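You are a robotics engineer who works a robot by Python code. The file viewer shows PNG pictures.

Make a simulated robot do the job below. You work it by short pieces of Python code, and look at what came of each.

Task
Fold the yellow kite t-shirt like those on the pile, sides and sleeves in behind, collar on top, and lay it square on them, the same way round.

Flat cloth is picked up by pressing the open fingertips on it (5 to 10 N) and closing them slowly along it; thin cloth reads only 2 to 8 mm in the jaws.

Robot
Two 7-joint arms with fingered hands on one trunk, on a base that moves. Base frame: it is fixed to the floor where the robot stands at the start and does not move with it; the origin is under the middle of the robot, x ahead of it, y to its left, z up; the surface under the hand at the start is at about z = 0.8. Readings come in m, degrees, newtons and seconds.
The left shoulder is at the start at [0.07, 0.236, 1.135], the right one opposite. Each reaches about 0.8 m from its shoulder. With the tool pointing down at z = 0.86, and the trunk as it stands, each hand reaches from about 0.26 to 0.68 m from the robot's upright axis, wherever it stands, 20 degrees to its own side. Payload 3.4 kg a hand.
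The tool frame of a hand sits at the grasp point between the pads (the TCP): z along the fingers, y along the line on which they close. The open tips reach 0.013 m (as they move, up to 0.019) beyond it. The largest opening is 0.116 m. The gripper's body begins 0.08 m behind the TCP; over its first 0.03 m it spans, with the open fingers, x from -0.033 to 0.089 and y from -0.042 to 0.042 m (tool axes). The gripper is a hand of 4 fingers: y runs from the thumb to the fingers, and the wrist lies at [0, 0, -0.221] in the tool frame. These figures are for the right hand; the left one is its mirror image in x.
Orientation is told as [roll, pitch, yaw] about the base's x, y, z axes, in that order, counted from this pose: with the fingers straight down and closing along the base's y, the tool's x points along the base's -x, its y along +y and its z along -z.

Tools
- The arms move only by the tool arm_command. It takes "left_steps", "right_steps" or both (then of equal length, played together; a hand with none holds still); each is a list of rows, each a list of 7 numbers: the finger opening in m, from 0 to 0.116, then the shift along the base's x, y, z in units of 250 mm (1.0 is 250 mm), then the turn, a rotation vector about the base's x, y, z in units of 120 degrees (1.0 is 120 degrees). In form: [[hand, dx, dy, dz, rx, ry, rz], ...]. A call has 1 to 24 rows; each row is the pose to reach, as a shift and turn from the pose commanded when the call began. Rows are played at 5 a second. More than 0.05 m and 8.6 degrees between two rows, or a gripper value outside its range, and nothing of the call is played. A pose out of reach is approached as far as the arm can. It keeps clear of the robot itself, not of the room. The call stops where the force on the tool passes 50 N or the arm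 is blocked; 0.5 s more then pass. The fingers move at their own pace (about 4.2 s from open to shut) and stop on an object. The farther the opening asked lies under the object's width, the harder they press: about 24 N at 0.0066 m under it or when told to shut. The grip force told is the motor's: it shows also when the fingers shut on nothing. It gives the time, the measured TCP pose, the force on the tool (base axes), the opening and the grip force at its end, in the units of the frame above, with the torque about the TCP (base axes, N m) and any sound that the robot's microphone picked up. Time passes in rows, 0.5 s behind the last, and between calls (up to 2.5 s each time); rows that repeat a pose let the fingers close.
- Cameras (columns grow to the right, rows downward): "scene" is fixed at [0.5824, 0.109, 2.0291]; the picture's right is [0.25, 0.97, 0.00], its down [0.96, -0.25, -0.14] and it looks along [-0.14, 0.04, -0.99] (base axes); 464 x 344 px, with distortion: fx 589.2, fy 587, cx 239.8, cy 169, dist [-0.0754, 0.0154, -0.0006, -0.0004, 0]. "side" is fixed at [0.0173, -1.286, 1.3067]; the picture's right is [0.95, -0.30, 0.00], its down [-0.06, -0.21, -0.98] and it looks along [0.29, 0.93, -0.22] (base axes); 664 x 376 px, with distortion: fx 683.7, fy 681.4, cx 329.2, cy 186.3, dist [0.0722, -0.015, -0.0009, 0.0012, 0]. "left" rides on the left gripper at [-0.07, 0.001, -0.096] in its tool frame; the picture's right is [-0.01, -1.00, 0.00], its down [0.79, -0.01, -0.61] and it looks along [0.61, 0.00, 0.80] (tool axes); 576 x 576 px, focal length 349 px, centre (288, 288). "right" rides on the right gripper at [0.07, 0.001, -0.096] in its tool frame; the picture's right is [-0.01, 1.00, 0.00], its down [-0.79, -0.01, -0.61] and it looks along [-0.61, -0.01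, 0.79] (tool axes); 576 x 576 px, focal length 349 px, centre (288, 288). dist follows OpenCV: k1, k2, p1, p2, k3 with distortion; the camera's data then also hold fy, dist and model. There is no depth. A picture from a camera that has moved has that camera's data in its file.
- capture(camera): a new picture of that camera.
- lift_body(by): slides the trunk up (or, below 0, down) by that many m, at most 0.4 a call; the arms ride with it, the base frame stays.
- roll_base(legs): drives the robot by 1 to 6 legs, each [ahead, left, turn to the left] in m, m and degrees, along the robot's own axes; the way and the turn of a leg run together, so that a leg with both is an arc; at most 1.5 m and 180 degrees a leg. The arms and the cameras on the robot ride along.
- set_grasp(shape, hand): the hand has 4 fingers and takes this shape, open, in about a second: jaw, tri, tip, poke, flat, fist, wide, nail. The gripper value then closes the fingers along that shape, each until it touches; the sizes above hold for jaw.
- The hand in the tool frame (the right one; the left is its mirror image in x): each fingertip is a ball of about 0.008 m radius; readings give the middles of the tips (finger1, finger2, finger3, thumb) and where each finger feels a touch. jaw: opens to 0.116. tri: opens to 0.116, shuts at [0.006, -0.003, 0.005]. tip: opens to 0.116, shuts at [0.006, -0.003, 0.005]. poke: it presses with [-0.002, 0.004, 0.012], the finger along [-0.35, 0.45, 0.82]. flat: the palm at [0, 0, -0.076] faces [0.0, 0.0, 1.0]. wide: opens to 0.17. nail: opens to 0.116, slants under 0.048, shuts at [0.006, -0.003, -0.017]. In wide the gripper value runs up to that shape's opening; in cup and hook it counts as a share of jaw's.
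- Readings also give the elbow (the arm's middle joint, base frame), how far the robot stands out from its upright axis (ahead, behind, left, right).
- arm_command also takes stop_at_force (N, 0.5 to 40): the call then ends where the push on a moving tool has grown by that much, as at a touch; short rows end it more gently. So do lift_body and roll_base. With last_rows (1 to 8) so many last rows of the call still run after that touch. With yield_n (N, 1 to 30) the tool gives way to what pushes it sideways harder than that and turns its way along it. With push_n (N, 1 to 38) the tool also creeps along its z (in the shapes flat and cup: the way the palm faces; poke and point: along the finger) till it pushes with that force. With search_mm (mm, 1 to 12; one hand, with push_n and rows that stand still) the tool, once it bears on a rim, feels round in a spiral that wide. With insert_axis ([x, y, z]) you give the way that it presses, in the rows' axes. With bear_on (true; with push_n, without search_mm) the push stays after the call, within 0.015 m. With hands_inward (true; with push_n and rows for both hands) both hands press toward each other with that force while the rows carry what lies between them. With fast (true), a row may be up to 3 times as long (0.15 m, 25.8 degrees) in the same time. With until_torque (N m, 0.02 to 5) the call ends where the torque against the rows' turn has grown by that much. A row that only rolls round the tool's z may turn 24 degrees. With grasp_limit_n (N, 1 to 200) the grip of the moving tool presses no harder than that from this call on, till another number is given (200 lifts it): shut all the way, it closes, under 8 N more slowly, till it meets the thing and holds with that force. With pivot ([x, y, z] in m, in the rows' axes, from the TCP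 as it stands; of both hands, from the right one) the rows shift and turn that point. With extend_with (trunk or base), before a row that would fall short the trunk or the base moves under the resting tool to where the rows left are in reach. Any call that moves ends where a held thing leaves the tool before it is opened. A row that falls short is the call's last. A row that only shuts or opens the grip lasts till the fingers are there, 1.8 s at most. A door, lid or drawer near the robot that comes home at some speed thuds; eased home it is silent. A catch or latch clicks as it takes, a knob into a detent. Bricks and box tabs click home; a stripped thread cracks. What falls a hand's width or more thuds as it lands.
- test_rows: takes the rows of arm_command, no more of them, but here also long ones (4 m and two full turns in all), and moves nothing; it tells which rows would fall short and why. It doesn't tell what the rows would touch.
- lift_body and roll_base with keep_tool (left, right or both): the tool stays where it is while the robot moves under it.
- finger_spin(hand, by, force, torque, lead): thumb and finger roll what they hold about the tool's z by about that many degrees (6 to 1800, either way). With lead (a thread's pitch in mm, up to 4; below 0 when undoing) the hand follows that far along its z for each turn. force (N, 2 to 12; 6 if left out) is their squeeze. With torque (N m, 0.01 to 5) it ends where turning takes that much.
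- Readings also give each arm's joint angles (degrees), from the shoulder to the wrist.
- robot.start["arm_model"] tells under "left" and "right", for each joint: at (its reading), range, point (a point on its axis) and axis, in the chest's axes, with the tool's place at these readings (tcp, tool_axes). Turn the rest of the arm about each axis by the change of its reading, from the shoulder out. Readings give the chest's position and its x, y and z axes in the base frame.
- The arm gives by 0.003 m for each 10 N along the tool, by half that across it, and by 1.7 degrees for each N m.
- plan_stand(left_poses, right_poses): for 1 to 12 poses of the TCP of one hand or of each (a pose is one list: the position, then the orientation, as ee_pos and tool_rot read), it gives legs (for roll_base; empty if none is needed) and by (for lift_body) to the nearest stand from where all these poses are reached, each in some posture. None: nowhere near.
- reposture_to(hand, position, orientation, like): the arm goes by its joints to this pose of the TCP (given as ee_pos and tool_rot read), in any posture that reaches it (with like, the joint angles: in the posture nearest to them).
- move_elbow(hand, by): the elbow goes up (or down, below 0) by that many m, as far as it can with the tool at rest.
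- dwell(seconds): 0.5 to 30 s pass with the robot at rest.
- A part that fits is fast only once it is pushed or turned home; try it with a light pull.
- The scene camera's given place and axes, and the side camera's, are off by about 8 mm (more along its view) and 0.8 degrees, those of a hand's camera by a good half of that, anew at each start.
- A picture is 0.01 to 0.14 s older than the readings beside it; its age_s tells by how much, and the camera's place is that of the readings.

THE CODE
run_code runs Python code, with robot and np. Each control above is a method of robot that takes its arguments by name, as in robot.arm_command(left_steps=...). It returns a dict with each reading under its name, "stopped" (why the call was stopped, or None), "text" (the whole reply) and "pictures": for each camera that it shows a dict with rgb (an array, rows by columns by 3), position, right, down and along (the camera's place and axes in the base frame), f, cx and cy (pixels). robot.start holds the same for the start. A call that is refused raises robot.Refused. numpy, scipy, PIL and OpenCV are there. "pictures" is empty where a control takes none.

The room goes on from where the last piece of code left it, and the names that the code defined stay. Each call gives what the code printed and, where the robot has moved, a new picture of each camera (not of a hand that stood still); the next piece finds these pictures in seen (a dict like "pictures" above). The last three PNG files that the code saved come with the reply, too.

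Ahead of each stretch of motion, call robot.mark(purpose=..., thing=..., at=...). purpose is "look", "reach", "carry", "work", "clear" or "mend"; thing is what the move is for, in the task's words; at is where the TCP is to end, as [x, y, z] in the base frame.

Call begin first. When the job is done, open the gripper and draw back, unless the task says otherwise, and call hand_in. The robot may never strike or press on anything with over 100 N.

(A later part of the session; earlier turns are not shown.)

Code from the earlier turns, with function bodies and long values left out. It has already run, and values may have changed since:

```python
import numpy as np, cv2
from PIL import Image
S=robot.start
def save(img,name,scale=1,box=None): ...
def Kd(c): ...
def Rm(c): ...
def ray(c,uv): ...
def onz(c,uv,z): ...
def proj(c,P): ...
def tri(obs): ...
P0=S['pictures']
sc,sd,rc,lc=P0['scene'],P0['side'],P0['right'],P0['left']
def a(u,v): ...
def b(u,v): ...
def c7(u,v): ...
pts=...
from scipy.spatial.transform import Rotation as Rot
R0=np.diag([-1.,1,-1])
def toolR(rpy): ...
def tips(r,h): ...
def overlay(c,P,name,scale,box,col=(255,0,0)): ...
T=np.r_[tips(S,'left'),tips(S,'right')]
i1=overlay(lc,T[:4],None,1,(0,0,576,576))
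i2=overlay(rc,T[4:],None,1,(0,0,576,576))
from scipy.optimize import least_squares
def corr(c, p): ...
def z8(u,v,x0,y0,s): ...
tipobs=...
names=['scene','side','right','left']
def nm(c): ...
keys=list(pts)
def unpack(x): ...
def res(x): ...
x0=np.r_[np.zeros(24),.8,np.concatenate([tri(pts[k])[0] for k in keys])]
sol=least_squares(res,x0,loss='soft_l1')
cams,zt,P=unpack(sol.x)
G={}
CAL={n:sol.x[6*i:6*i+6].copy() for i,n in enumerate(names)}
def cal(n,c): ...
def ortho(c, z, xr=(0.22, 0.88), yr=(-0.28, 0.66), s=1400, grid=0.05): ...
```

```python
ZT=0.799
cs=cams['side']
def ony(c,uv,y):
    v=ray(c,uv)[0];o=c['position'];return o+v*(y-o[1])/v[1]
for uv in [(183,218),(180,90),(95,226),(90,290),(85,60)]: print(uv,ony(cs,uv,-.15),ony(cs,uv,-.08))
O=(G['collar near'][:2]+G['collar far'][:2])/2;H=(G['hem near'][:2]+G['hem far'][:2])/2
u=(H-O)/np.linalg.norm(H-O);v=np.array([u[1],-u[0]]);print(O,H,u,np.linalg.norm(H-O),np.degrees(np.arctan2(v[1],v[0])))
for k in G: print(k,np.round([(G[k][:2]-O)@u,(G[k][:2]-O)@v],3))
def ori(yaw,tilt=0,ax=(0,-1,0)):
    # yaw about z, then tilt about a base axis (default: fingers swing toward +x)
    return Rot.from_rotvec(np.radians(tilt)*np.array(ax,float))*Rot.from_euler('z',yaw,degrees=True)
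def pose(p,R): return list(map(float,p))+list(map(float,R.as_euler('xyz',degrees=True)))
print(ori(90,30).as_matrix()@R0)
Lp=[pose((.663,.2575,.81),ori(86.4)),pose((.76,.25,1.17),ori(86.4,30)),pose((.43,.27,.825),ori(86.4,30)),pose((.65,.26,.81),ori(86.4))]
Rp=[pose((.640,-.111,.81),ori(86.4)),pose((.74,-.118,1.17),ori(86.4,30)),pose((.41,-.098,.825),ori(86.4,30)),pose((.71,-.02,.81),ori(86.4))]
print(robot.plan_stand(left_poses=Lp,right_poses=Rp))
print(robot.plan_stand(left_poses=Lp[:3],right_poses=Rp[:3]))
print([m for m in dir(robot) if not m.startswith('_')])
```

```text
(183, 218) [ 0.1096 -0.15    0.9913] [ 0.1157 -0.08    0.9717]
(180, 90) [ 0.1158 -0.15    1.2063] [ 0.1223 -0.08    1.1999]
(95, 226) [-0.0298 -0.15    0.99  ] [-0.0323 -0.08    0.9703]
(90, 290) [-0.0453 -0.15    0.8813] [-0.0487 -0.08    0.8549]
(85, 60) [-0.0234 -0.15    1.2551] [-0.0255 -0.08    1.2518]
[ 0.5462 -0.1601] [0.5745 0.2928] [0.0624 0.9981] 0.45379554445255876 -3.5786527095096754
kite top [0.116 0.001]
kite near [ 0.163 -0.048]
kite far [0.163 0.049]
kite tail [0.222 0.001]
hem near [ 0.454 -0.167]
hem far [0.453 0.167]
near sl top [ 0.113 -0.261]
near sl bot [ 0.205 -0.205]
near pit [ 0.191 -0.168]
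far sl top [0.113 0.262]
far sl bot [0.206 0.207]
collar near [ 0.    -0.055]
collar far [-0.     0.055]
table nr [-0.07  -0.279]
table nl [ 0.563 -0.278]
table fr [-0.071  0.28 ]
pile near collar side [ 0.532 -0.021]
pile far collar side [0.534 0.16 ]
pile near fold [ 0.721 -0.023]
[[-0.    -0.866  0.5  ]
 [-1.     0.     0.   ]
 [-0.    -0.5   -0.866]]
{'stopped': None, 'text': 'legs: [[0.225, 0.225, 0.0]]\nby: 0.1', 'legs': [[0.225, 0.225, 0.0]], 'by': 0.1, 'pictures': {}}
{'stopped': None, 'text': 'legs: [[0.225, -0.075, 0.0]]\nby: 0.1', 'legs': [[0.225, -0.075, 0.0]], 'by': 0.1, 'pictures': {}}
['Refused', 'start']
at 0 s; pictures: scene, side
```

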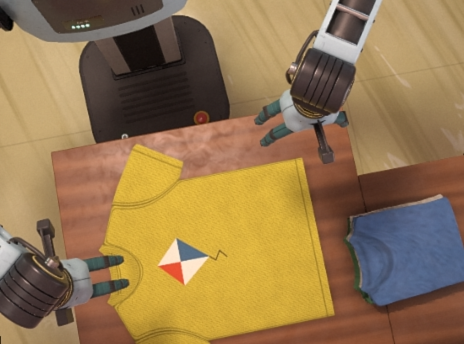

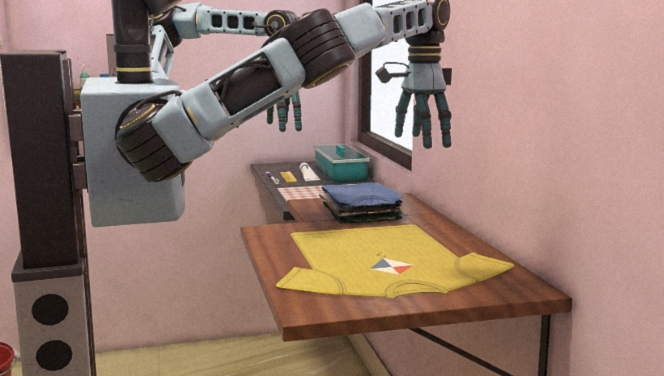

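```python
AM=S['arm_model']
def rodr(a,t):
    K=np.array([[0,-a[2],a[1]],[a[2],0,-a[0]],[-a[1],a[0],0]]);return np.eye(3)+np.sin(t)*K+(1-np.cos(t))*K@K
ARM={h:dict(at=np.array(m['at']),rng=np.array(m['range']),pt=np.array(m['point']),ax=np.array(m['axis'])/np.linalg.norm(m['axis'],axis=1)[:,None],tcp=np.array(m['tcp']),R=np.array(m['tool_axes']).T) for h,m in AM.items()}
def fk(h,q):
    m=ARM[h];R=np.eye(3);t=np.zeros(3);ps=[];axs=[]
    for i in range(7):
        ps.append(R@m['pt'][i]+t);axs.append(R@m['ax'][i])
        Ri=rodr(m['ax'][i],np.radians(q[i]-m['at'][i]));t=R@(m['pt'][i]-Ri@m['pt'][i])+t;R=R@Ri
    return R@m['tcp']+t,R@m['R'],np.array(ps),np.array(axs)
def ik(h,p,Rt,q0,base=(0,0,0,0),it=120):
    Rb=rodr([0,0,1],np.radians(base[2]));c=np.array([base[0]+.002,base[1]+.001,1.1335+base[3]])
    pc=Rb.T@(np.array(p)-c);Rc=Rb.T@Rt.as_matrix()@R0
    q=np.array(q0,float);lo,hi=ARM[h]['rng'].T;lo=lo+3;hi=hi-3
    for k in range(it):
        t,R,ps,axs=fk(h,q);e=np.r_[pc-t,.3*Rot.from_matrix(Rc@R.T).as_rotvec()]
        if np.linalg.norm(e)<3e-4:break
        J=np.r_[np.cross(axs,t-ps).T,.3*axs.T]
        for _ in range(3):
            dq=np.degrees(J.T@np.linalg.solve(J@J.T+1e-4*np.eye(6),e))
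            bad=((q<=lo)&(dq<0))|((q>=hi)&(dq>0))
            if not bad.any():break
            J[:,bad]=0
        dq*=min(1,10/max(abs(dq).max(),1e-9));q=np.clip(q+dq,lo,hi)
    return q,np.linalg.norm(e),(Rb@ps.T).T+c
for h,Ps in(('left',Lp),('right',Rp)):
  for base in [(.1,.07,0,0),(.12,.07,0,.1),(.15,.07,0,.1)]:
    q=ARM[h]['at']
    for p in Ps:
        q,e,ps=ik(h,p[:3],Rot.from_euler('xyz',p[3:],degrees=True),q,base)
        print(h,base,np.round(p[:3],2),np.round(q),round(e,4),'elbow',np.round(ps[3],2))
for i in range(4):
    print(i,robot.plan_stand(left_poses=Lp[i:i+1],right_poses=Rp[i:i+1])['text'].replace('\n',' '))
```

```text
left (0.1, 0.07, 0, 0) [0.66 0.26 0.81] [-63. 144.  39.  94. -67.  50.  38.] 0.0709 elbow [0.39 0.45 1.22]
left (0.1, 0.07, 0, 0) [0.76 0.25 1.17] [-63. 144.  87.  75. -91.  81.  35.] 0.0379 elbow [0.38 0.44 1.24]
left (0.1, 0.07, 0, 0) [0.43 0.27 0.82] [ -63.  141.   28.  141. -145.   57.  116.] 0.0512 elbow [0.38 0.47 1.21]
left (0.1, 0.07, 0, 0) [0.65 0.26 0.81] [-63. 144.  38.  95. -68.  50.  39.] 0.0621 elbow [0.39 0.45 1.22]
left (0.12, 0.07, 0, 0.1) [0.66 0.26 0.81] [-63. 144.  28. 102. -72.  35.  43.] 0.1146 elbow [0.4  0.46 1.32]
left (0.12, 0.07, 0, 0.1) [0.76 0.25 1.17] [-63. 144.  73.  82. -90.  70.  43.] 0.0078 elbow [0.4  0.44 1.33]
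left (0.12, 0.07, 0, 0.1) [0.43 0.27 0.82] [ -63.  144.   13.  141. -161.   49.  129.] 0.056 elbow [0.4  0.46 1.31]
left (0.12, 0.07, 0, 0.1) [0.65 0.26 0.81] [-63. 144.  27. 103. -73.  35.  44.] 0.107 elbow [0.4  0.46 1.32]
left (0.15, 0.07, 0, 0.1) [0.66 0.26 0.81] [-63. 144.  27. 104. -75.  34.  46.] 0.0996 elbow [0.43 0.46 1.32]
left (0.15, 0.07, 0, 0.1) [0.76 0.25 1.17] [-53. 144.  62.  89. -84.  66.  47.] 0.0001 elbow [0.42 0.45 1.36]
left (0.15, 0.07, 0, 0.1) [0.43 0.27 0.82] [ -63.  144.   12.  141. -161.   47.  128.] 0.0721 elbow [0.43 0.46 1.31]
left (0.15, 0.07, 0, 0.1) [0.65 0.26 0.81] [-63. 144.  26. 106. -76.  34.  48.] 0.0925 elbow [0.43 0.46 1.32]
right (0.1, 0.07, 0, 0) [ 0.64 -0.11  0.81] [  95.   31. -117.   78.  -80.   67.   47.] 0.0 elbow [ 0.42 -0.29  1.14]
right (0.1, 0.07, 0, 0) [ 0.74 -0.12  1.17] [ 125.   28. -105.   66.  -81.   80.   40.] 0.0002 elbow [ 0.38 -0.27  1.27]
right (0.1, 0.07, 0, 0) [ 0.41 -0.1   0.82] [  35.   52.  -75.  141. -161.   95.   85.] 0.0564 elbow [ 0.29 -0.36  0.98]
right (0.1, 0.07, 0, 0) [ 0.71 -0.02  0.81] [  71.    1.  -63.   33. -123.   88.   32.] 0.0002 elbow [ 0.43 -0.14  1.06]
right (0.12, 0.07, 0, 0.1) [ 0.64 -0.11  0.81] [  85.   28. -122.   73.  -84.   56.   49.] 0.0002 elbow [ 0.44 -0.27  1.2 ]
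right (0.12, 0.07, 0, 0.1) [ 0.74 -0.12  1.17] [ 122.   37. -112.   86.  -87.   69.   52.] 0.0 elbow [ 0.39 -0.31  1.35]
right (0.12, 0.07, 0, 0.1) [ 0.41 -0.1   0.82] [  88.   33. -144.  139. -161.   78.  134.] 0.0227 elbow [ 0.43 -0.3   1.2 ]
right (0.12, 0.07, 0, 0.1) [ 0.71 -0.02  0.81] [  74.   -4. -118.   22.  -70.   66.   30.] 0.0002 elbow [ 0.45 -0.12  1.15]
right (0.15, 0.07, 0, 0.1) [ 0.64 -0.11  0.81] [  87.   31. -124.   83.  -88.   55.   55.] 0.0 elbow [ 0.46 -0.29  1.21]
right (0.15, 0.07, 0, 0.1) [ 0.74 -0.12  1.17] [ 125.   42. -113.   95.  -88.   70.   56.] 0.0 elbow [ 0.41 -0.33  1.35]
right (0.15, 0.07, 0, 0.1) [ 0.41 -0.1   0.82] [  84.   29. -144.  141. -161.   84.  138.] 0.0301 elbow [ 0.46 -0.28  1.19]
right (0.15, 0.07, 0, 0.1) [ 0.71 -0.02  0.81] [  81.    6. -121.   48.  -74.   60.   44.] 0.0 elbow [ 0.49 -0.17  1.18]
0 legs: [[0.15, 0.0, 0.0]] by: 0.0
1 legs: [[0.15, 0.0, 0.0]] by: 0.1
2 legs: [] by: 0.0
3 legs: [[0.225, 0.075, 0.0]] by: 0.0
at 0 s; pictures: scene, side
```

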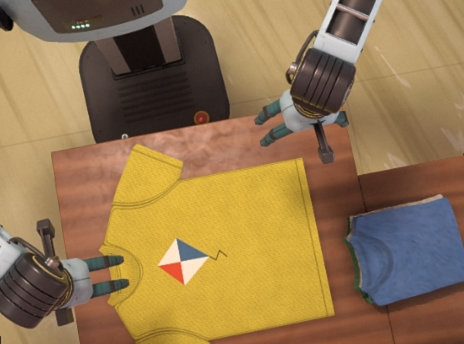

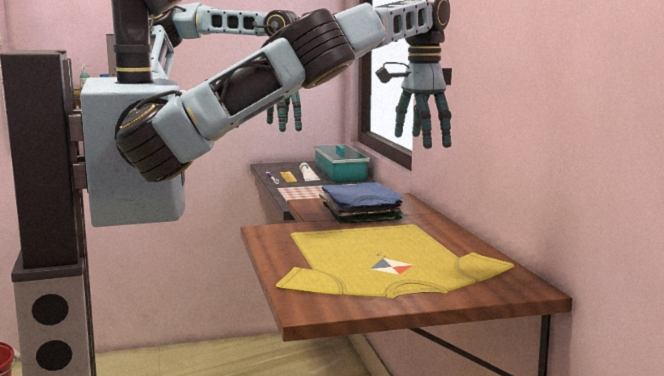

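```python
def boxd(p,lo,hi): return np.linalg.norm(np.maximum(np.maximum(lo-p,p-hi),0))
def clear(ps,base,tcp):
    c=np.array([base[0],base[1],1.1335+base[3]]);Rb=rodr([0,0,1],np.radians(base[2]))
    pp=[ps[3]+(ps[5]-ps[3])*f for f in(0,.33,.66,1)]+[ps[5]+(tcp-ps[5])*f for f in(.3,.6)]
    return min(boxd(Rb.T@(p-c),np.array([-.2,-.15,-.16]),np.array([.118,.15,.08])) for p in pp)
seeds={'right':[[95,31,-117,78,-80,67,47],[40,60,-60,120,-120,90,60],[90,60,-130,120,-120,70,90],[0,70,-40,120,-150,90,90]]}
seeds['left']=[[95,31,-117,78,80,-67,47],[95,31,-117,78,-80,67,47],[95,31,117,78,-80,67,38],[95,31,117,78,80,-67,38],[40,60,60,120,-100,80,38],[40,60,-60,120,-100,80,38]]
for sd_ in seeds['left']:
    q,e,ps=ik('left',Lp[0][:3],ori(86.4),sd_,(.12,.07,0,.0));print(np.round(q),round(e,4),np.round(ps[3],2))
# the same elbow place in the other shoulder branch
q=np.array([168.3,51.6,-149.4,114.2,-49.9,86.9,-52.3]);print(fk('left',q)[0],fk('left',q)[2][3],fk('left',ARM['left']['at'])[0])
```

```text
[  93.   32. -114.   77.   98.  -69. -141.] 0.0 [0.43 0.43 1.14]
[  95.   32. -117.   77.  -80.   68.   39.] 0.0002 [0.44 0.43 1.14]
[101. -20. 144.  54.  48.  65. -21.] 0.05 [0.45 0.23 1.16]
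[ 101.  -20.  144.   54. -132.  -65.  159.] 0.05 [0.45 0.23 1.16]
[  49.   24.  -43.   77. -134.  103.   28.] 0.0002 [0.4  0.4  0.98]
[  61.   32.  -65.   77. -115.   93.   36.] 0.0003 [0.41 0.43 1.03]
[ 0.3825  0.2722 -0.045 ] [0.1274 0.4406 0.1734] [ 0.3826  0.272  -0.0446]
at 0 s; pictures: none, as the robot has not moved
```

```python
SEED=[[95,31,-117,78,-80,67,47],[40,60,-60,120,-120,90,60],[90,60,-130,120,-120,70,90],[60,20,-90,120,-120,70,90]]
def best(h,p,R,base):
    out=[]
    for s_ in SEED:
        q,e,ps=ik(h,p,R,s_,base,it=50)
        out.append((round(e,3),-round(clear(ps,base,np.array(p)),3),np.round(q),np.round(ps[3],2)))
    out.sort(key=lambda o:(o[0],o[1]));return out[0]
tests=[('left',(.663,.2575,.81),0),('left',(.75,.25,1.17),25),('right',(.73,-.118,1.17),25),('left',(.42,.27,.825),25),('right',(.40,-.098,.825),25),('right',(.69,-.02,.81),0),('right',(.43,-.0,.83),30)]
for bx in(.10,.13,.16):
  for lz in(0,.08,.16):
    base=(bx,.09,0,lz);o=[best(h,p,ori(86.4,t),base) for h,p,t in tests]
    print(base,[(x[0],-x[1],int(x[2][3])) for x in o])
```

```text
(0.1, 0.09, 0, 0) [(np.float64(0.0), np.float64(0.278), 69), (np.float64(0.0), np.float64(0.25), 50), (np.float64(0.0), np.float64(0.27), 62), (np.float64(0.045), np.float64(0.153), 141), (np.float64(0.062), np.float64(0.149), 141), (np.float64(0.0), np.float64(0.252), 51), (np.float64(0.01), np.float64(0.108), 141)]
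(0.1, 0.09, 0, 0.08) [(np.float64(0.0), np.float64(0.265), 59), (np.float64(0.0), np.float64(0.271), 65), (np.float64(0.0), np.float64(0.289), 75), (np.float64(0.0), np.float64(0.116), 140), (np.float64(0.011), np.float64(0.108), 141), (np.float64(0.0), np.float64(0.233), 37), (np.float64(0.0), np.float64(0.106), 133)]
(0.1, 0.09, 0, 0.16) [(np.float64(0.0), np.float64(0.235), 39), (np.float64(0.0), np.float64(0.281), 73), (np.float64(0.0), np.float64(0.298), 82), (np.float64(0.016), np.float64(0.159), 125), (np.float64(0.025), np.float64(0.148), 127), (np.float64(0.015), np.float64(0.192), 20), (np.float64(0.0), np.float64(0.145), 119)]
(0.13, 0.09, 0, 0) [(np.float64(0.0), np.float64(0.287), 80), (np.float64(0.0), np.float64(0.263), 64), (np.float64(0.0), np.float64(0.281), 73), (np.float64(0.066), np.float64(0.139), 141), (np.float64(0.082), np.float64(0.13), 141), (np.float64(0.0), np.float64(0.264), 65), (np.float64(0.025), np.float64(0.086), 141)]
(0.13, 0.09, 0, 0.08) [(np.float64(0.0), np.float64(0.276), 71), (np.float64(0.0), np.float64(0.281), 76), (np.float64(0.0), np.float64(0.297), 85), (np.float64(0.014), np.float64(0.099), 141), (np.float64(0.028), np.float64(0.093), 141), (np.float64(0.0), np.float64(0.25), 55), (np.float64(0.0), np.float64(0.078), 136)]
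(0.13, 0.09, 0, 0.16) [(np.float64(0.0), np.float64(0.254), 56), (np.float64(0.0), np.float64(0.29), 83), (np.float64(0.0), np.float64(0.305), 91), (np.float64(0.026), np.float64(0.139), 128), (np.float64(0.035), np.float64(0.128), 130), (np.float64(0.0), np.float64(0.215), 32), (np.float64(0.0), np.float64(0.127), 122)]
(0.16, 0.09, 0, 0) [(np.float64(0.0), np.float64(0.294), 89), (np.float64(0.0), np.float64(0.272), 74), (np.float64(0.0), np.float64(0.29), 82), (np.float64(0.085), np.float64(0.115), 141), (np.float64(0.1), np.float64(0.095), 141), (np.float64(0.0), np.float64(0.273), 77), (np.float64(0.038), np.float64(0.058), 141)]
(0.16, 0.09, 0, 0.08) [(np.float64(0.0), np.float64(0.285), 81), (np.float64(0.0), np.float64(0.289), 86), (np.float64(0.0), np.float64(0.298), 94), (np.float64(0.03), np.float64(0.082), 141), (np.float64(0.044), np.float64(0.075), 141), (np.float64(0.0), np.float64(0.261), 68), (np.float64(0.0), np.float64(0.052), 139)]
(0.16, 0.09, 0, 0.16) [(np.float64(0.0), np.float64(0.265), 68), (np.float64(0.0), np.float64(0.295), 93), (np.float64(0.0), np.float64(0.299), 100), (np.float64(0.035), np.float64(0.12), 130), (np.float64(0.045), np.float64(0.11), 132), (np.float64(0.0), np.float64(0.237), 51), (np.float64(0.002), np.float64(0.11), 124)]
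at 0 s; pictures: none, as the robot has not moved
```

```python
ST=S
def cur(h,r=None):
    r=r or ST
    return np.array(r[h+'_ee_pos'],float),Rot.from_euler('xyz',r[h+'_tool_rot'],degrees=True)
def rows(h,way,start=None):
    p0,R0_=start or cur(h)
    return [[float(g)]+list(map(float,(np.array(p)-p0)/.25))+list(map(float,(R*R0_.inv()).as_rotvec(degrees=True)/120)) for g,p,R in way]
Y=86.4
print(robot.test_rows(left_steps=rows('left',[(.05,(.56,.157,.88),ori(Y)),(.05,(.563,.157,.73+.08),ori(Y))]))['text'])
print(robot.test_rows(left_steps=rows('left',[(.05,(.56,.157,.88),ori(Y)),(.05,(.563,.157,.73),ori(Y))]))['text'])
q0=ARM['left']['at']
for seed in([95,32,-117,77,-80,68,39],[60,40,-70,77,-110,90,39]):
    q1,e,ps=ik('left',(.55,.16,.85),ori(Y),seed,(0,0,0,0));print(np.round(q1),e)
    for f in np.linspace(0,1,7):
        t,R,ps,_=fk('left',q0+(q1-q0)*f);print(np.round(t+[0,0,1.134],2),np.round(ps[3]+[0,0,1.134],2))
```

```text
left hand would fall short: row 1, 2 (row 1: joint 1, 2 at its end (1 is at the shoulder); short by 0.055 m and 16.0 degrees; another posture of the arm reaches the last pose; with extend_with the robot looks for a place from which the rows are in reach)
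left fingertips at the last pose, as now bent (base frame): [[0.497, 0.179, 0.806], [0.495, 0.142, 0.806], [0.626, 0.133, 0.806], [0.629, 0.171, 0.806]]
left hand would fall short: row 1, 2 (row 1: joint 1, 2 at its end (1 is at the shoulder); short by 0.055 m and 16.0 degrees; another posture of the arm reaches the last pose; with extend_with the robot looks for a place from which the rows are in reach)
left fingertips at the last pose, as now bent (base frame): [[0.497, 0.179, 0.726], [0.495, 0.142, 0.726], [0.626, 0.133, 0.726], [0.629, 0.171, 0.726]]
[  98.   28. -114.   76.  -77.   72.   40.] 3.820566930868543e-05
[0.38 0.27 1.09] [0.13 0.44 1.31]
[0.4  0.36 1.07] [0.08 0.49 1.24]
[0.42 0.38 1.  ] [0.09 0.51 1.16]
[0.46 0.33 0.93] [0.13 0.5  1.1 ]
[0.48 0.23 0.88] [0.21 0.46 1.07]
[0.5  0.16 0.85] [0.28 0.41 1.1 ]
[0.55 0.16 0.85] [0.32 0.34 1.16]
[  69.   29.  -69.   76. -110.   95.   39.] 5.661586777677285e-06
[0.38 0.27 1.09] [0.13 0.44 1.31]
[0.41 0.37 1.08] [0.09 0.49 1.24]
[0.42 0.42 1.02] [0.09 0.51 1.17]
[0.44 0.41 0.94] [0.12 0.5  1.09]
[0.48 0.34 0.88] [0.18 0.47 1.04]
[0.52 0.24 0.85] [0.25 0.41 1.03]
[0.55 0.16 0.85] [0.31 0.34 1.05]
at 0 s; pictures: scene, side
```

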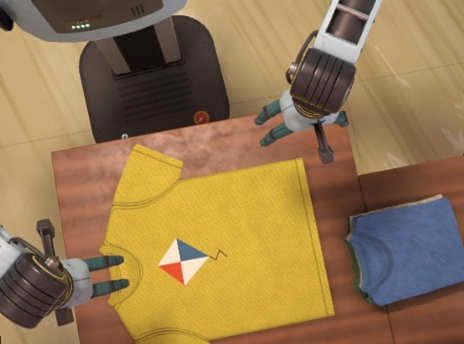

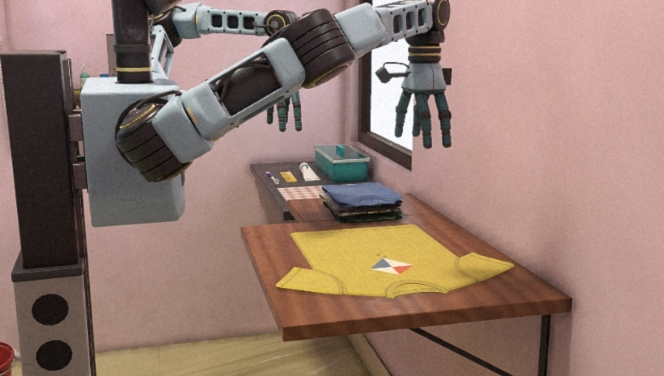

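```python
from scipy.spatial.transform import Slerp
SH='yellow kite t-shirt'
def show(r):
    print('t',r.get('clock'),'stopped',r['stopped'],'base',r.get('robot x, y, heading'),'trunk',r.get('chest position'))
    for h in('left','right'):
        if h+'_ee_pos' in r: print(' ',h,r[h+'_ee_pos'],r[h+'_tool_rot'],'F',r[h+'_wrist_force'],'w',r[h+'_gripper_width'],'gf',r[h+'_finger_force'],'q',np.round(r[h+'_joint angles']))
ST=dict(S)
def upd(r,quiet=False):
    global LAST
    LAST=r;ST.update({k:v_ for k,v_ in r.items() if k!='pictures'})
    if not quiet: show(r)
    return r
def move(L=None,R=None,quiet=False,**kw):
    a_={}
    if L: a_['left_steps']=rows('left',L)
    if R: a_['right_steps']=rows('right',R)
    return upd(robot.arm_command(**a_,**kw),quiet)
def test(L=None,R=None):
    a_={}
    if L: a_['left_steps']=rows('left',L)
    if R: a_['right_steps']=rows('right',R)
    t=robot.test_rows(**a_)['text'];print('\n'.join(l for l in t.split('\n') if 'fingertips at' not in l))
def line(h,p,R,g,n,ease=True,start=None):
    p0,Ra=start or cur(h);f=np.arange(1,n+1)/n
    if ease: f=.5*f+.5*(1-np.cos(np.pi*f))/2
    sl=Slerp([0,1],Rot.concatenate([Ra,R]))
    return [(g,p0+(np.array(p)-p0)*x,sl(min(x,1))) for x in f]
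def sp(s,t): return O+s*u+t*v
gL=sp(.424,.091);gR=sp(.056,.091);print(gL,gR)
robot.mark(purpose='reach',thing=SH,at=[float(gL[0]),float(gL[1]),.815])
upd(robot.roll_base(legs=[[.10,.10,0]]))
upd(robot.lift_body(by=.08))
r=upd(robot.reposture_to(hand='left',position=[float(gL[0]-.01),float(gL[1]),.93],orientation=[0,0,Y],like=[95,28,-116,72,-77,68,40]))
test(L=[(.05,(*gL,.81),ori(Y))],R=[(.05,(*gR,.81),ori(Y))])
```

```text
[0.6635 0.2574] [ 0.6405 -0.1099]
t 1.8 stopped None base [0.1026, 0.1022, 0.1] trunk [0.1052, 0.1005, 1.1348]
  left [0.4915, 0.3724, 1.0872] [-0.2, 0.1, -0.1] F [-0.2, 0.0, 0.0] w 0.1159 gf 0.0 q [-12. 128.  31. 114. -50.  87. -52.]
  right [0.6564, -0.0306, 1.1073] [-0.2, 0.3, -0.1] F [-0.2, 0.3, -0.5] w 0.1159 gf 0.0 q [ 123.   17. -111.   59.  -58.   98.  128.]
t 3.4 stopped None base [0.1026, 0.1023, 0.1] trunk [0.1044, 0.0994, 1.2153]
  left [0.4908, 0.3711, 1.1672] [-0.1, 0.1, -0.1] F [-0.2, 0.3, -0.6] w 0.1159 gf 0.1 q [-12. 128.  31. 114. -50.  87. -52.]
  right [0.6553, -0.0314, 1.1868] [-0.1, 0.2, -0.2] F [0.2, 0.6, -0.4] w 0.1159 gf 0.1 q [ 123.   18. -111.   59.  -58.   98.  128.]
t 7.5 stopped None base [0.1027, 0.1022, 0.1] trunk [0.1052, 0.0988, 1.2151]
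  left [0.6537, 0.257, 0.9298] [0.3, 0.0, 86.4] F [-0.2, -0.2, -0.2] w 0.1159 gf 0.0 q [  98.   29. -114.   76.  -78.   73.   41.]
  right [0.6553, -0.0327, 1.1876] [-0.1, 0.2, -0.2] F [0.1, 0.6, -0.3] w 0.1159 gf 0.1 q [ 123.   18. -111.   60.  -58.   98.  128.]
every row is in reach
at 8 s; pictures: scene, right, left, side
```

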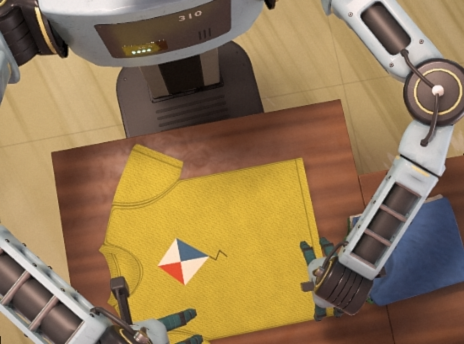

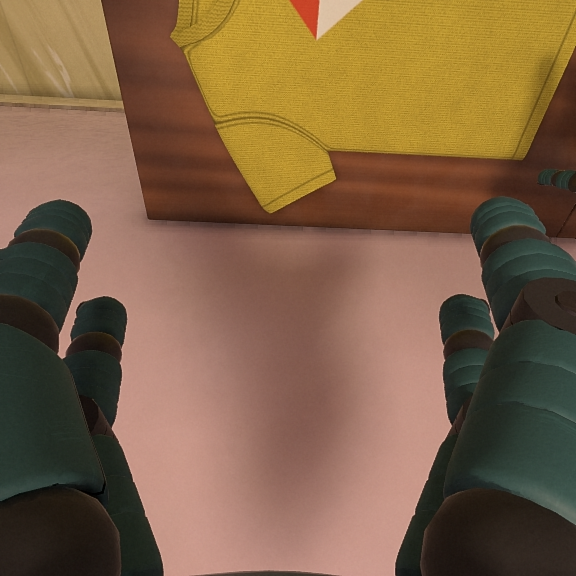

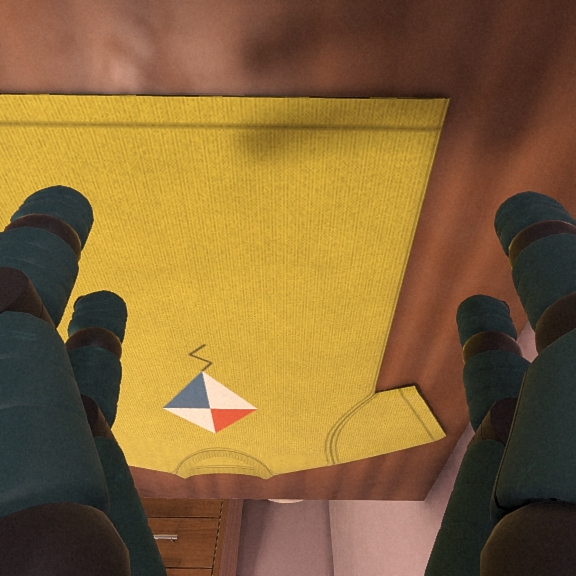

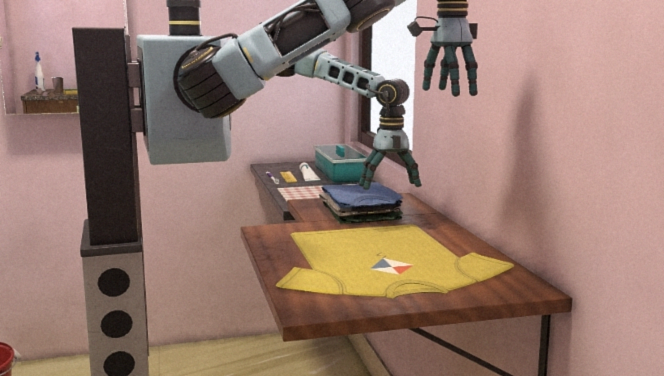

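```python
cl=cal('left',seen['left']);cr=cal('right',seen['right'])
print('hem far',onz(cl,(450,98),.802),G['hem far'],'kite tail',onz(cl,(203,371),.802),G['kite tail'])
print('hem far',onz(cr,(524,160),.802),'collar far',onz(cr,(170,36),.802),G['collar far'],'sl',onz(cr,(270,213),.802),G['far sl top'])
TA=(-u[0],-u[1],0)
def P3(p,z): return np.array([p[0],p[1],z])
def w(p,dt,z,tilt,g=0): return (g,P3(p+dt*v,z),ori(Y,tilt,TA))
path=[(0,.812,0),(.03,.95,8),(.09,1.10,17),(.11,1.18,20),(.05,1.12,20),(-.05,1.02,20),(-.15,.92,20),(-.2,.86,20),(-.225,.82,20),(-.24,.87,20)]
test(L=[w(gL,*p) for p in path],R=[w(gR,*p) for p in path])
```

```text
hem far [0.7413 0.2809 0.802 ] [0.7408 0.282  0.8024] kite tail [0.5573 0.057  0.802 ] [0.5614 0.0616 0.8024]
hem far [0.7413 0.2824 0.802 ] collar far [ 0.5978 -0.1653  0.802 ] [ 0.6013 -0.1636  0.802 ] sl [ 0.8128 -0.064   0.802 ] [ 0.8143 -0.0637  0.802 ]
left hand would fall short: row 10 (row 10: joint 4 at its end (1 is at the shoulder); short by 0.008 m and 0.0 degrees; the last pose is in reach with the trunk moved by 0.05 m; with extend_with the robot looks for a place from which the rows are in reach)
right hand would fall short: row 10 (row 10: joint 4 at its end (1 is at the shoulder); short by 0.029 m and 0.0 degrees; the last pose is in reach with the trunk moved by 0.05 m; with extend_with the robot looks for a place from which the rows are in reach)
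at 8 s; pictures: scene, side
```

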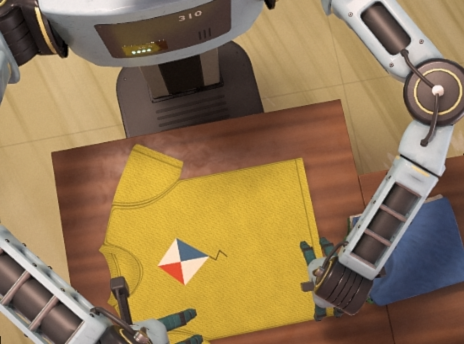

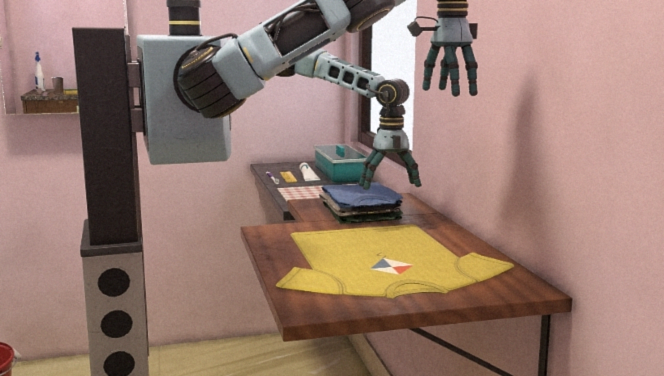

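```python
robot.mark(purpose='reach',thing=SH,at=[float(gR[0]),float(gR[1]),.82])
n=16
Lw=line('left',P3(gL,.832),ori(Y),.045,n)
Rw=line('right',P3(gR,.832),ori(Y),.045,n)
r=move(Lw,Rw)
print(r['text'])
```

```text
t 12.1 stopped None base [0.1026, 0.1022, 0.1] trunk [0.1052, 0.0983, 1.2149]
  left [0.6628, 0.2574, 0.8323] [-0.1, 0.1, 86.4] F [-0.2, -0.6, 0.0] w 0.0449 gf 0.0 q [  86.   23. -115.   65.  -82.   64.   37.]
  right [0.6392, -0.1099, 0.833] [-0.1, 0.1, 86.6] F [0.6, 0.8, -0.5] w 0.0442 gf 0.1 q [  90.   32. -119.   75.  -83.   61.   45.]
clock: 12.1
left_ee_pos: [0.6628, 0.2574, 0.8323]
left_tool_rot: [-0.1, 0.1, 86.4]
left_wrist_force: [-0.2, -0.6, 0.0]
left_torque: [0.08, -0.03, 0.02]
left_gripper_width: 0.0449
left_finger_force: 0.0
left_shape: jaw
left_fingertips: [[-0.0182, 0.0309, 0.0047], [0.0187, 0.0314, 0.0051], [0.0189, -0.0316, 0.0052], [-0.0193, -0.0311, 0.0055]]
left_joint angles: [86.0, 22.9, -115.4, 64.8, -81.5, 63.8, 37.3]
left_elbow: [0.432, 0.417, 1.185]
right_ee_pos: [0.6392, -0.1099, 0.833]
right_tool_rot: [-0.1, 0.1, 86.6]
right_wrist_force: [0.6, 0.8, -0.5]
right_torque: [-0.13, 0.11, 0.0]
right_gripper_width: 0.0442
right_finger_force: 0.1
right_shape: jaw
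right_fingertips: [[0.0198, 0.0304, 0.0052], [-0.0187, 0.0308, 0.0048], [-0.0185, -0.0316, 0.0045], [0.019, -0.0318, 0.0051]]
right_joint angles: [89.6, 32.4, -119.4, 75.4, -82.6, 61.1, 44.6]
right_elbow: [0.414, -0.264, 1.199]
left joints allow a turn about the tool's z of: [210.0, -140.0]
right joints allow a turn about the tool's z of: [130.0, -210.0]
trunk travel left (down, up): [-0.721, 0.219]
robot x, y, heading: [0.1026, 0.1022, 0.1]
stands out: [0.63, 0.26, 0.4, 0.44]
chest position: [0.1052, 0.0983, 1.2149]
chest axes: [[1.0, -0.0025, -0.0035], [0.0025, 1.0, 0.0002], [0.0035, -0.0002, 1.0]]
at 12 s; pictures: scene, right, left, side
```

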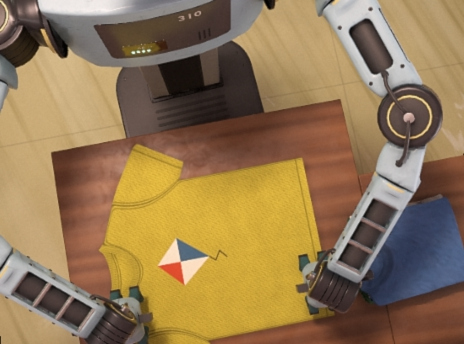

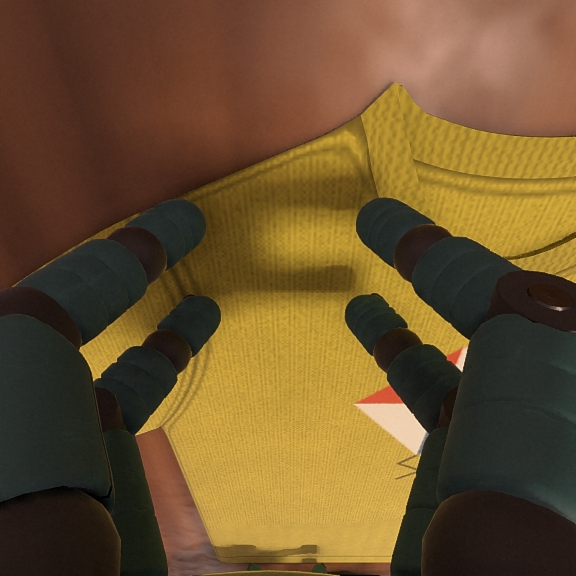

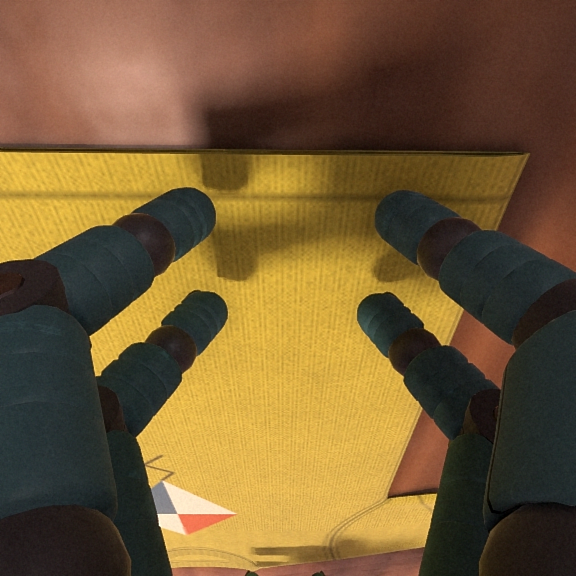

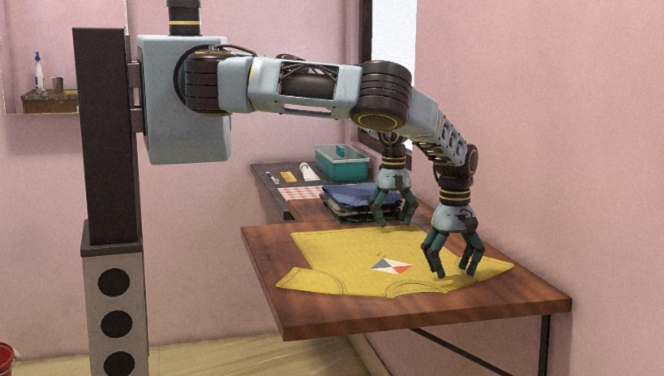

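```python
def still(gs): return [[float(g),0,0,0,0,0,0] for g in gs]
robot.mark(purpose='work',thing=SH,at=[float(gR[0]),float(gR[1]),.815])
r=upd(robot.arm_command(left_steps=still([.045]*8),right_steps=still([.045]*8),push_n=7))
print(r['text'])
gs=list(np.linspace(.041,0,12))+[0,0,0]
r=upd(robot.arm_command(left_steps=still(gs),right_steps=still(gs),push_n=7))
print(r['text'])
```

```text
t 14.0 stopped None base [0.1027, 0.1022, 0.1] trunk [0.1041, 0.0981, 1.2151]
  left [0.6632, 0.2573, 0.8157] [-0.2, 0.1, 86.4] F [0.0, -0.4, 4.5] w 0.0449 gf 0.0 q [  84.   22. -116.   62.  -82.   62.   36.]
  right [0.6388, -0.1097, 0.8153] [-0.1, 0.1, 86.6] F [0.3, 0.3, 2.7] w 0.0442 gf 0.2 q [  87.   31. -120.   73.  -83.   60.   44.]
clock: 14.0
left_ee_pos: [0.6632, 0.2573, 0.8157]
left_tool_rot: [-0.2, 0.1, 86.4]
left_wrist_force: [0.0, -0.4, 4.5]
left_mean force: [0.17, -0.27, 0.51]
left_torque: [0.09, 0.06, 0.01]
left_gripper_width: 0.0449
left_finger_force: 0.0
left_shape: jaw
left_fingertips: [[-0.0193, 0.0307, 0.0049], [0.019, 0.0301, 0.0048], [0.0189, -0.0316, 0.0052], [-0.0193, -0.0311, 0.0055]]
left_joint angles: [83.7, 21.5, -115.5, 61.8, -81.7, 62.4, 36.2]
left_elbow: [0.433, 0.41, 1.174]
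right_ee_pos: [0.6388, -0.1097, 0.8153]
right_tool_rot: [-0.1, 0.1, 86.6]
right_wrist_force: [0.3, 0.3, 2.7]
right_mean force: [0.48, 0.37, 0.01]
right_torque: [-0.04, 0.03, 0.01]
right_gripper_width: 0.0442
right_finger_force: 0.2
right_shape: jaw
right_fingertips: [[0.0198, 0.0304, 0.0052], [-0.0187, 0.0308, 0.0048], [-0.0185, -0.0316, 0.0045], [0.019, -0.0318, 0.0051]]
right_joint angles: [87.1, 31.1, -119.6, 72.9, -83.0, 59.5, 43.9]
right_elbow: [0.416, -0.258, 1.188]
left joints allow a turn about the tool's z of: [200.0, -140.0]
right joints allow a turn about the tool's z of: [130.0, -210.0]
trunk travel left (down, up): [-0.721, 0.219]
robot x, y, heading: [0.1027, 0.1022, 0.1]
stands out: [0.63, 0.26, 0.39, 0.43]
chest position: [0.1041, 0.0981, 1.2151]
chest axes: [[1.0, -0.0026, -0.0025], [0.0026, 1.0, 0.0003], [0.0025, -0.0004, 1.0]]
t 21.4 stopped None base [0.1026, 0.1022, 0.1] trunk [0.103, 0.0984, 1.215]
  left [0.6633, 0.2569, 0.8137] [-0.3, 0.1, 86.4] F [-0.4, -0.3, 7.2] w 0.0109 gf 23.9 q [  83.   21. -115.   61.  -82.   62.   36.]
  right [0.6394, -0.1095, 0.8132] [-0.3, -0.1, 86.6] F [0.1, 0.1, 7.7] w 0.0088 gf 23.8 q [  86.   31. -119.   72.  -83.   59.   44.]
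clock: 21.4
left_ee_pos: [0.6633, 0.2569, 0.8137]
left_tool_rot: [-0.3, 0.1, 86.4]
left_wrist_force: [-0.4, -0.3, 7.2]
left_mean force: [0.14, -0.5, 6.94]
left_torque: [0.06, -0.05, 0.01]
left_gripper_width: 0.0109
left_finger_force: 23.9
left_shape: jaw
left_fingertips: [[-0.0181, 0.0058, 0.0019], [0.0193, 0.0085, 0.002], [0.0189, -0.0081, 0.0029], [-0.019, -0.0098, 0.0028]]
left_joint angles: [83.3, 21.2, -115.4, 61.1, -81.8, 62.3, 35.9]
left_elbow: [0.433, 0.408, 1.172]
right_ee_pos: [0.6394, -0.1095, 0.8132]
right_tool_rot: [-0.3, -0.1, 86.6]
right_wrist_force: [0.1, 0.1, 7.7]
right_mean force: [0.78, 0.32, 7.14]
right_torque: [0.03, 0.01, 0.01]
right_gripper_width: 0.0088
right_finger_force: 23.8
right_shape: jaw
right_fingertips: [[0.0189, 0.0063, 0.0021], [-0.0188, 0.0078, 0.0028], [-0.0188, -0.0085, 0.0032], [0.0196, -0.0095, 0.0033]]
right_joint angles: [86.5, 30.9, -119.3, 72.2, -83.0, 59.2, 43.5]
right_elbow: [0.416, -0.257, 1.186]
left joints allow a turn about the tool's z of: [200.0, -140.0]
right joints allow a turn about the tool's z of: [130.0, -210.0]
trunk travel left (down, up): [-0.721, 0.219]
robot x, y, heading: [0.1026, 0.1022, 0.1]
stands out: [0.62, 0.26, 0.39, 0.43]
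chest position: [0.103, 0.0984, 1.215]
chest axes: [[1.0, -0.0026, -0.0016], [0.0026, 1.0, 0.0001], [0.0016, -0.0001, 1.0]]
at 21 s; pictures: scene, right, left, side
```

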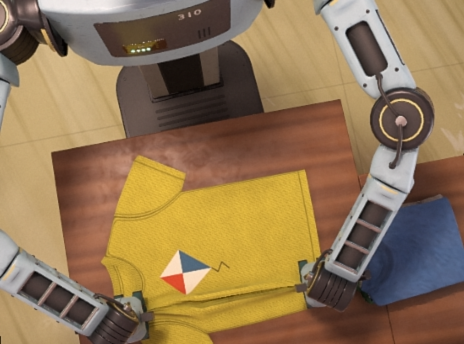

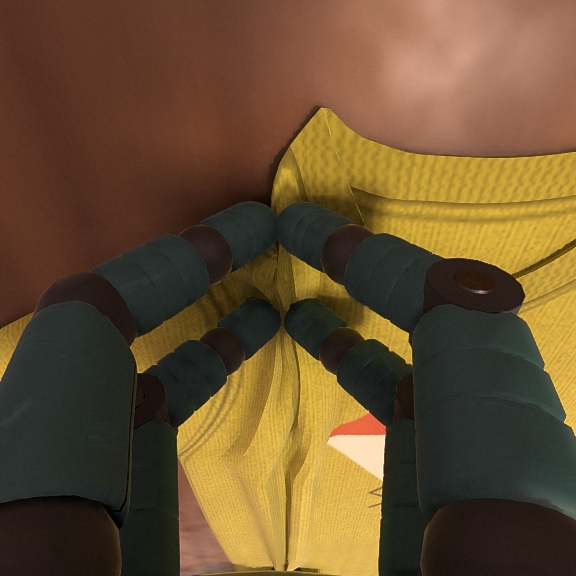

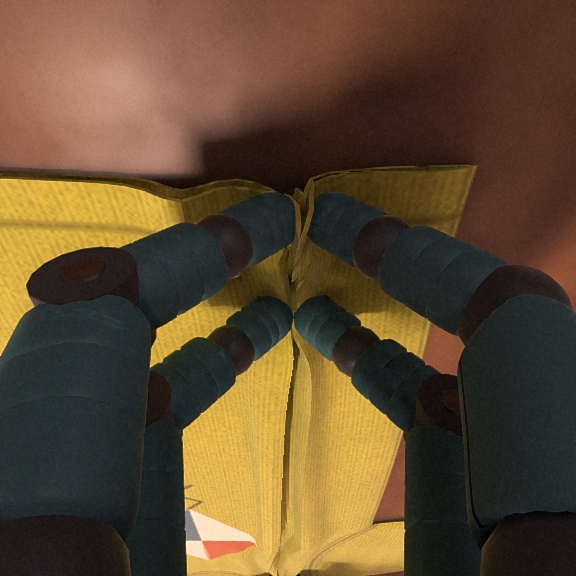

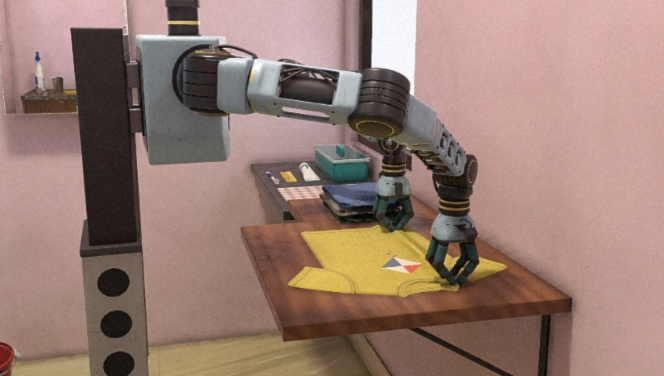

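```python
save(seen['left']['rgb'],'a.png',4,(100,130,450,380))
save(seen['right']['rgb'],'b.png',3,(130,80,480,480))
Image.fromarray(ortho(cal('scene',seen['scene']),.803)).save('c.png')
```

```text
at 21 s; pictures: a.png, b.png, c.png
```

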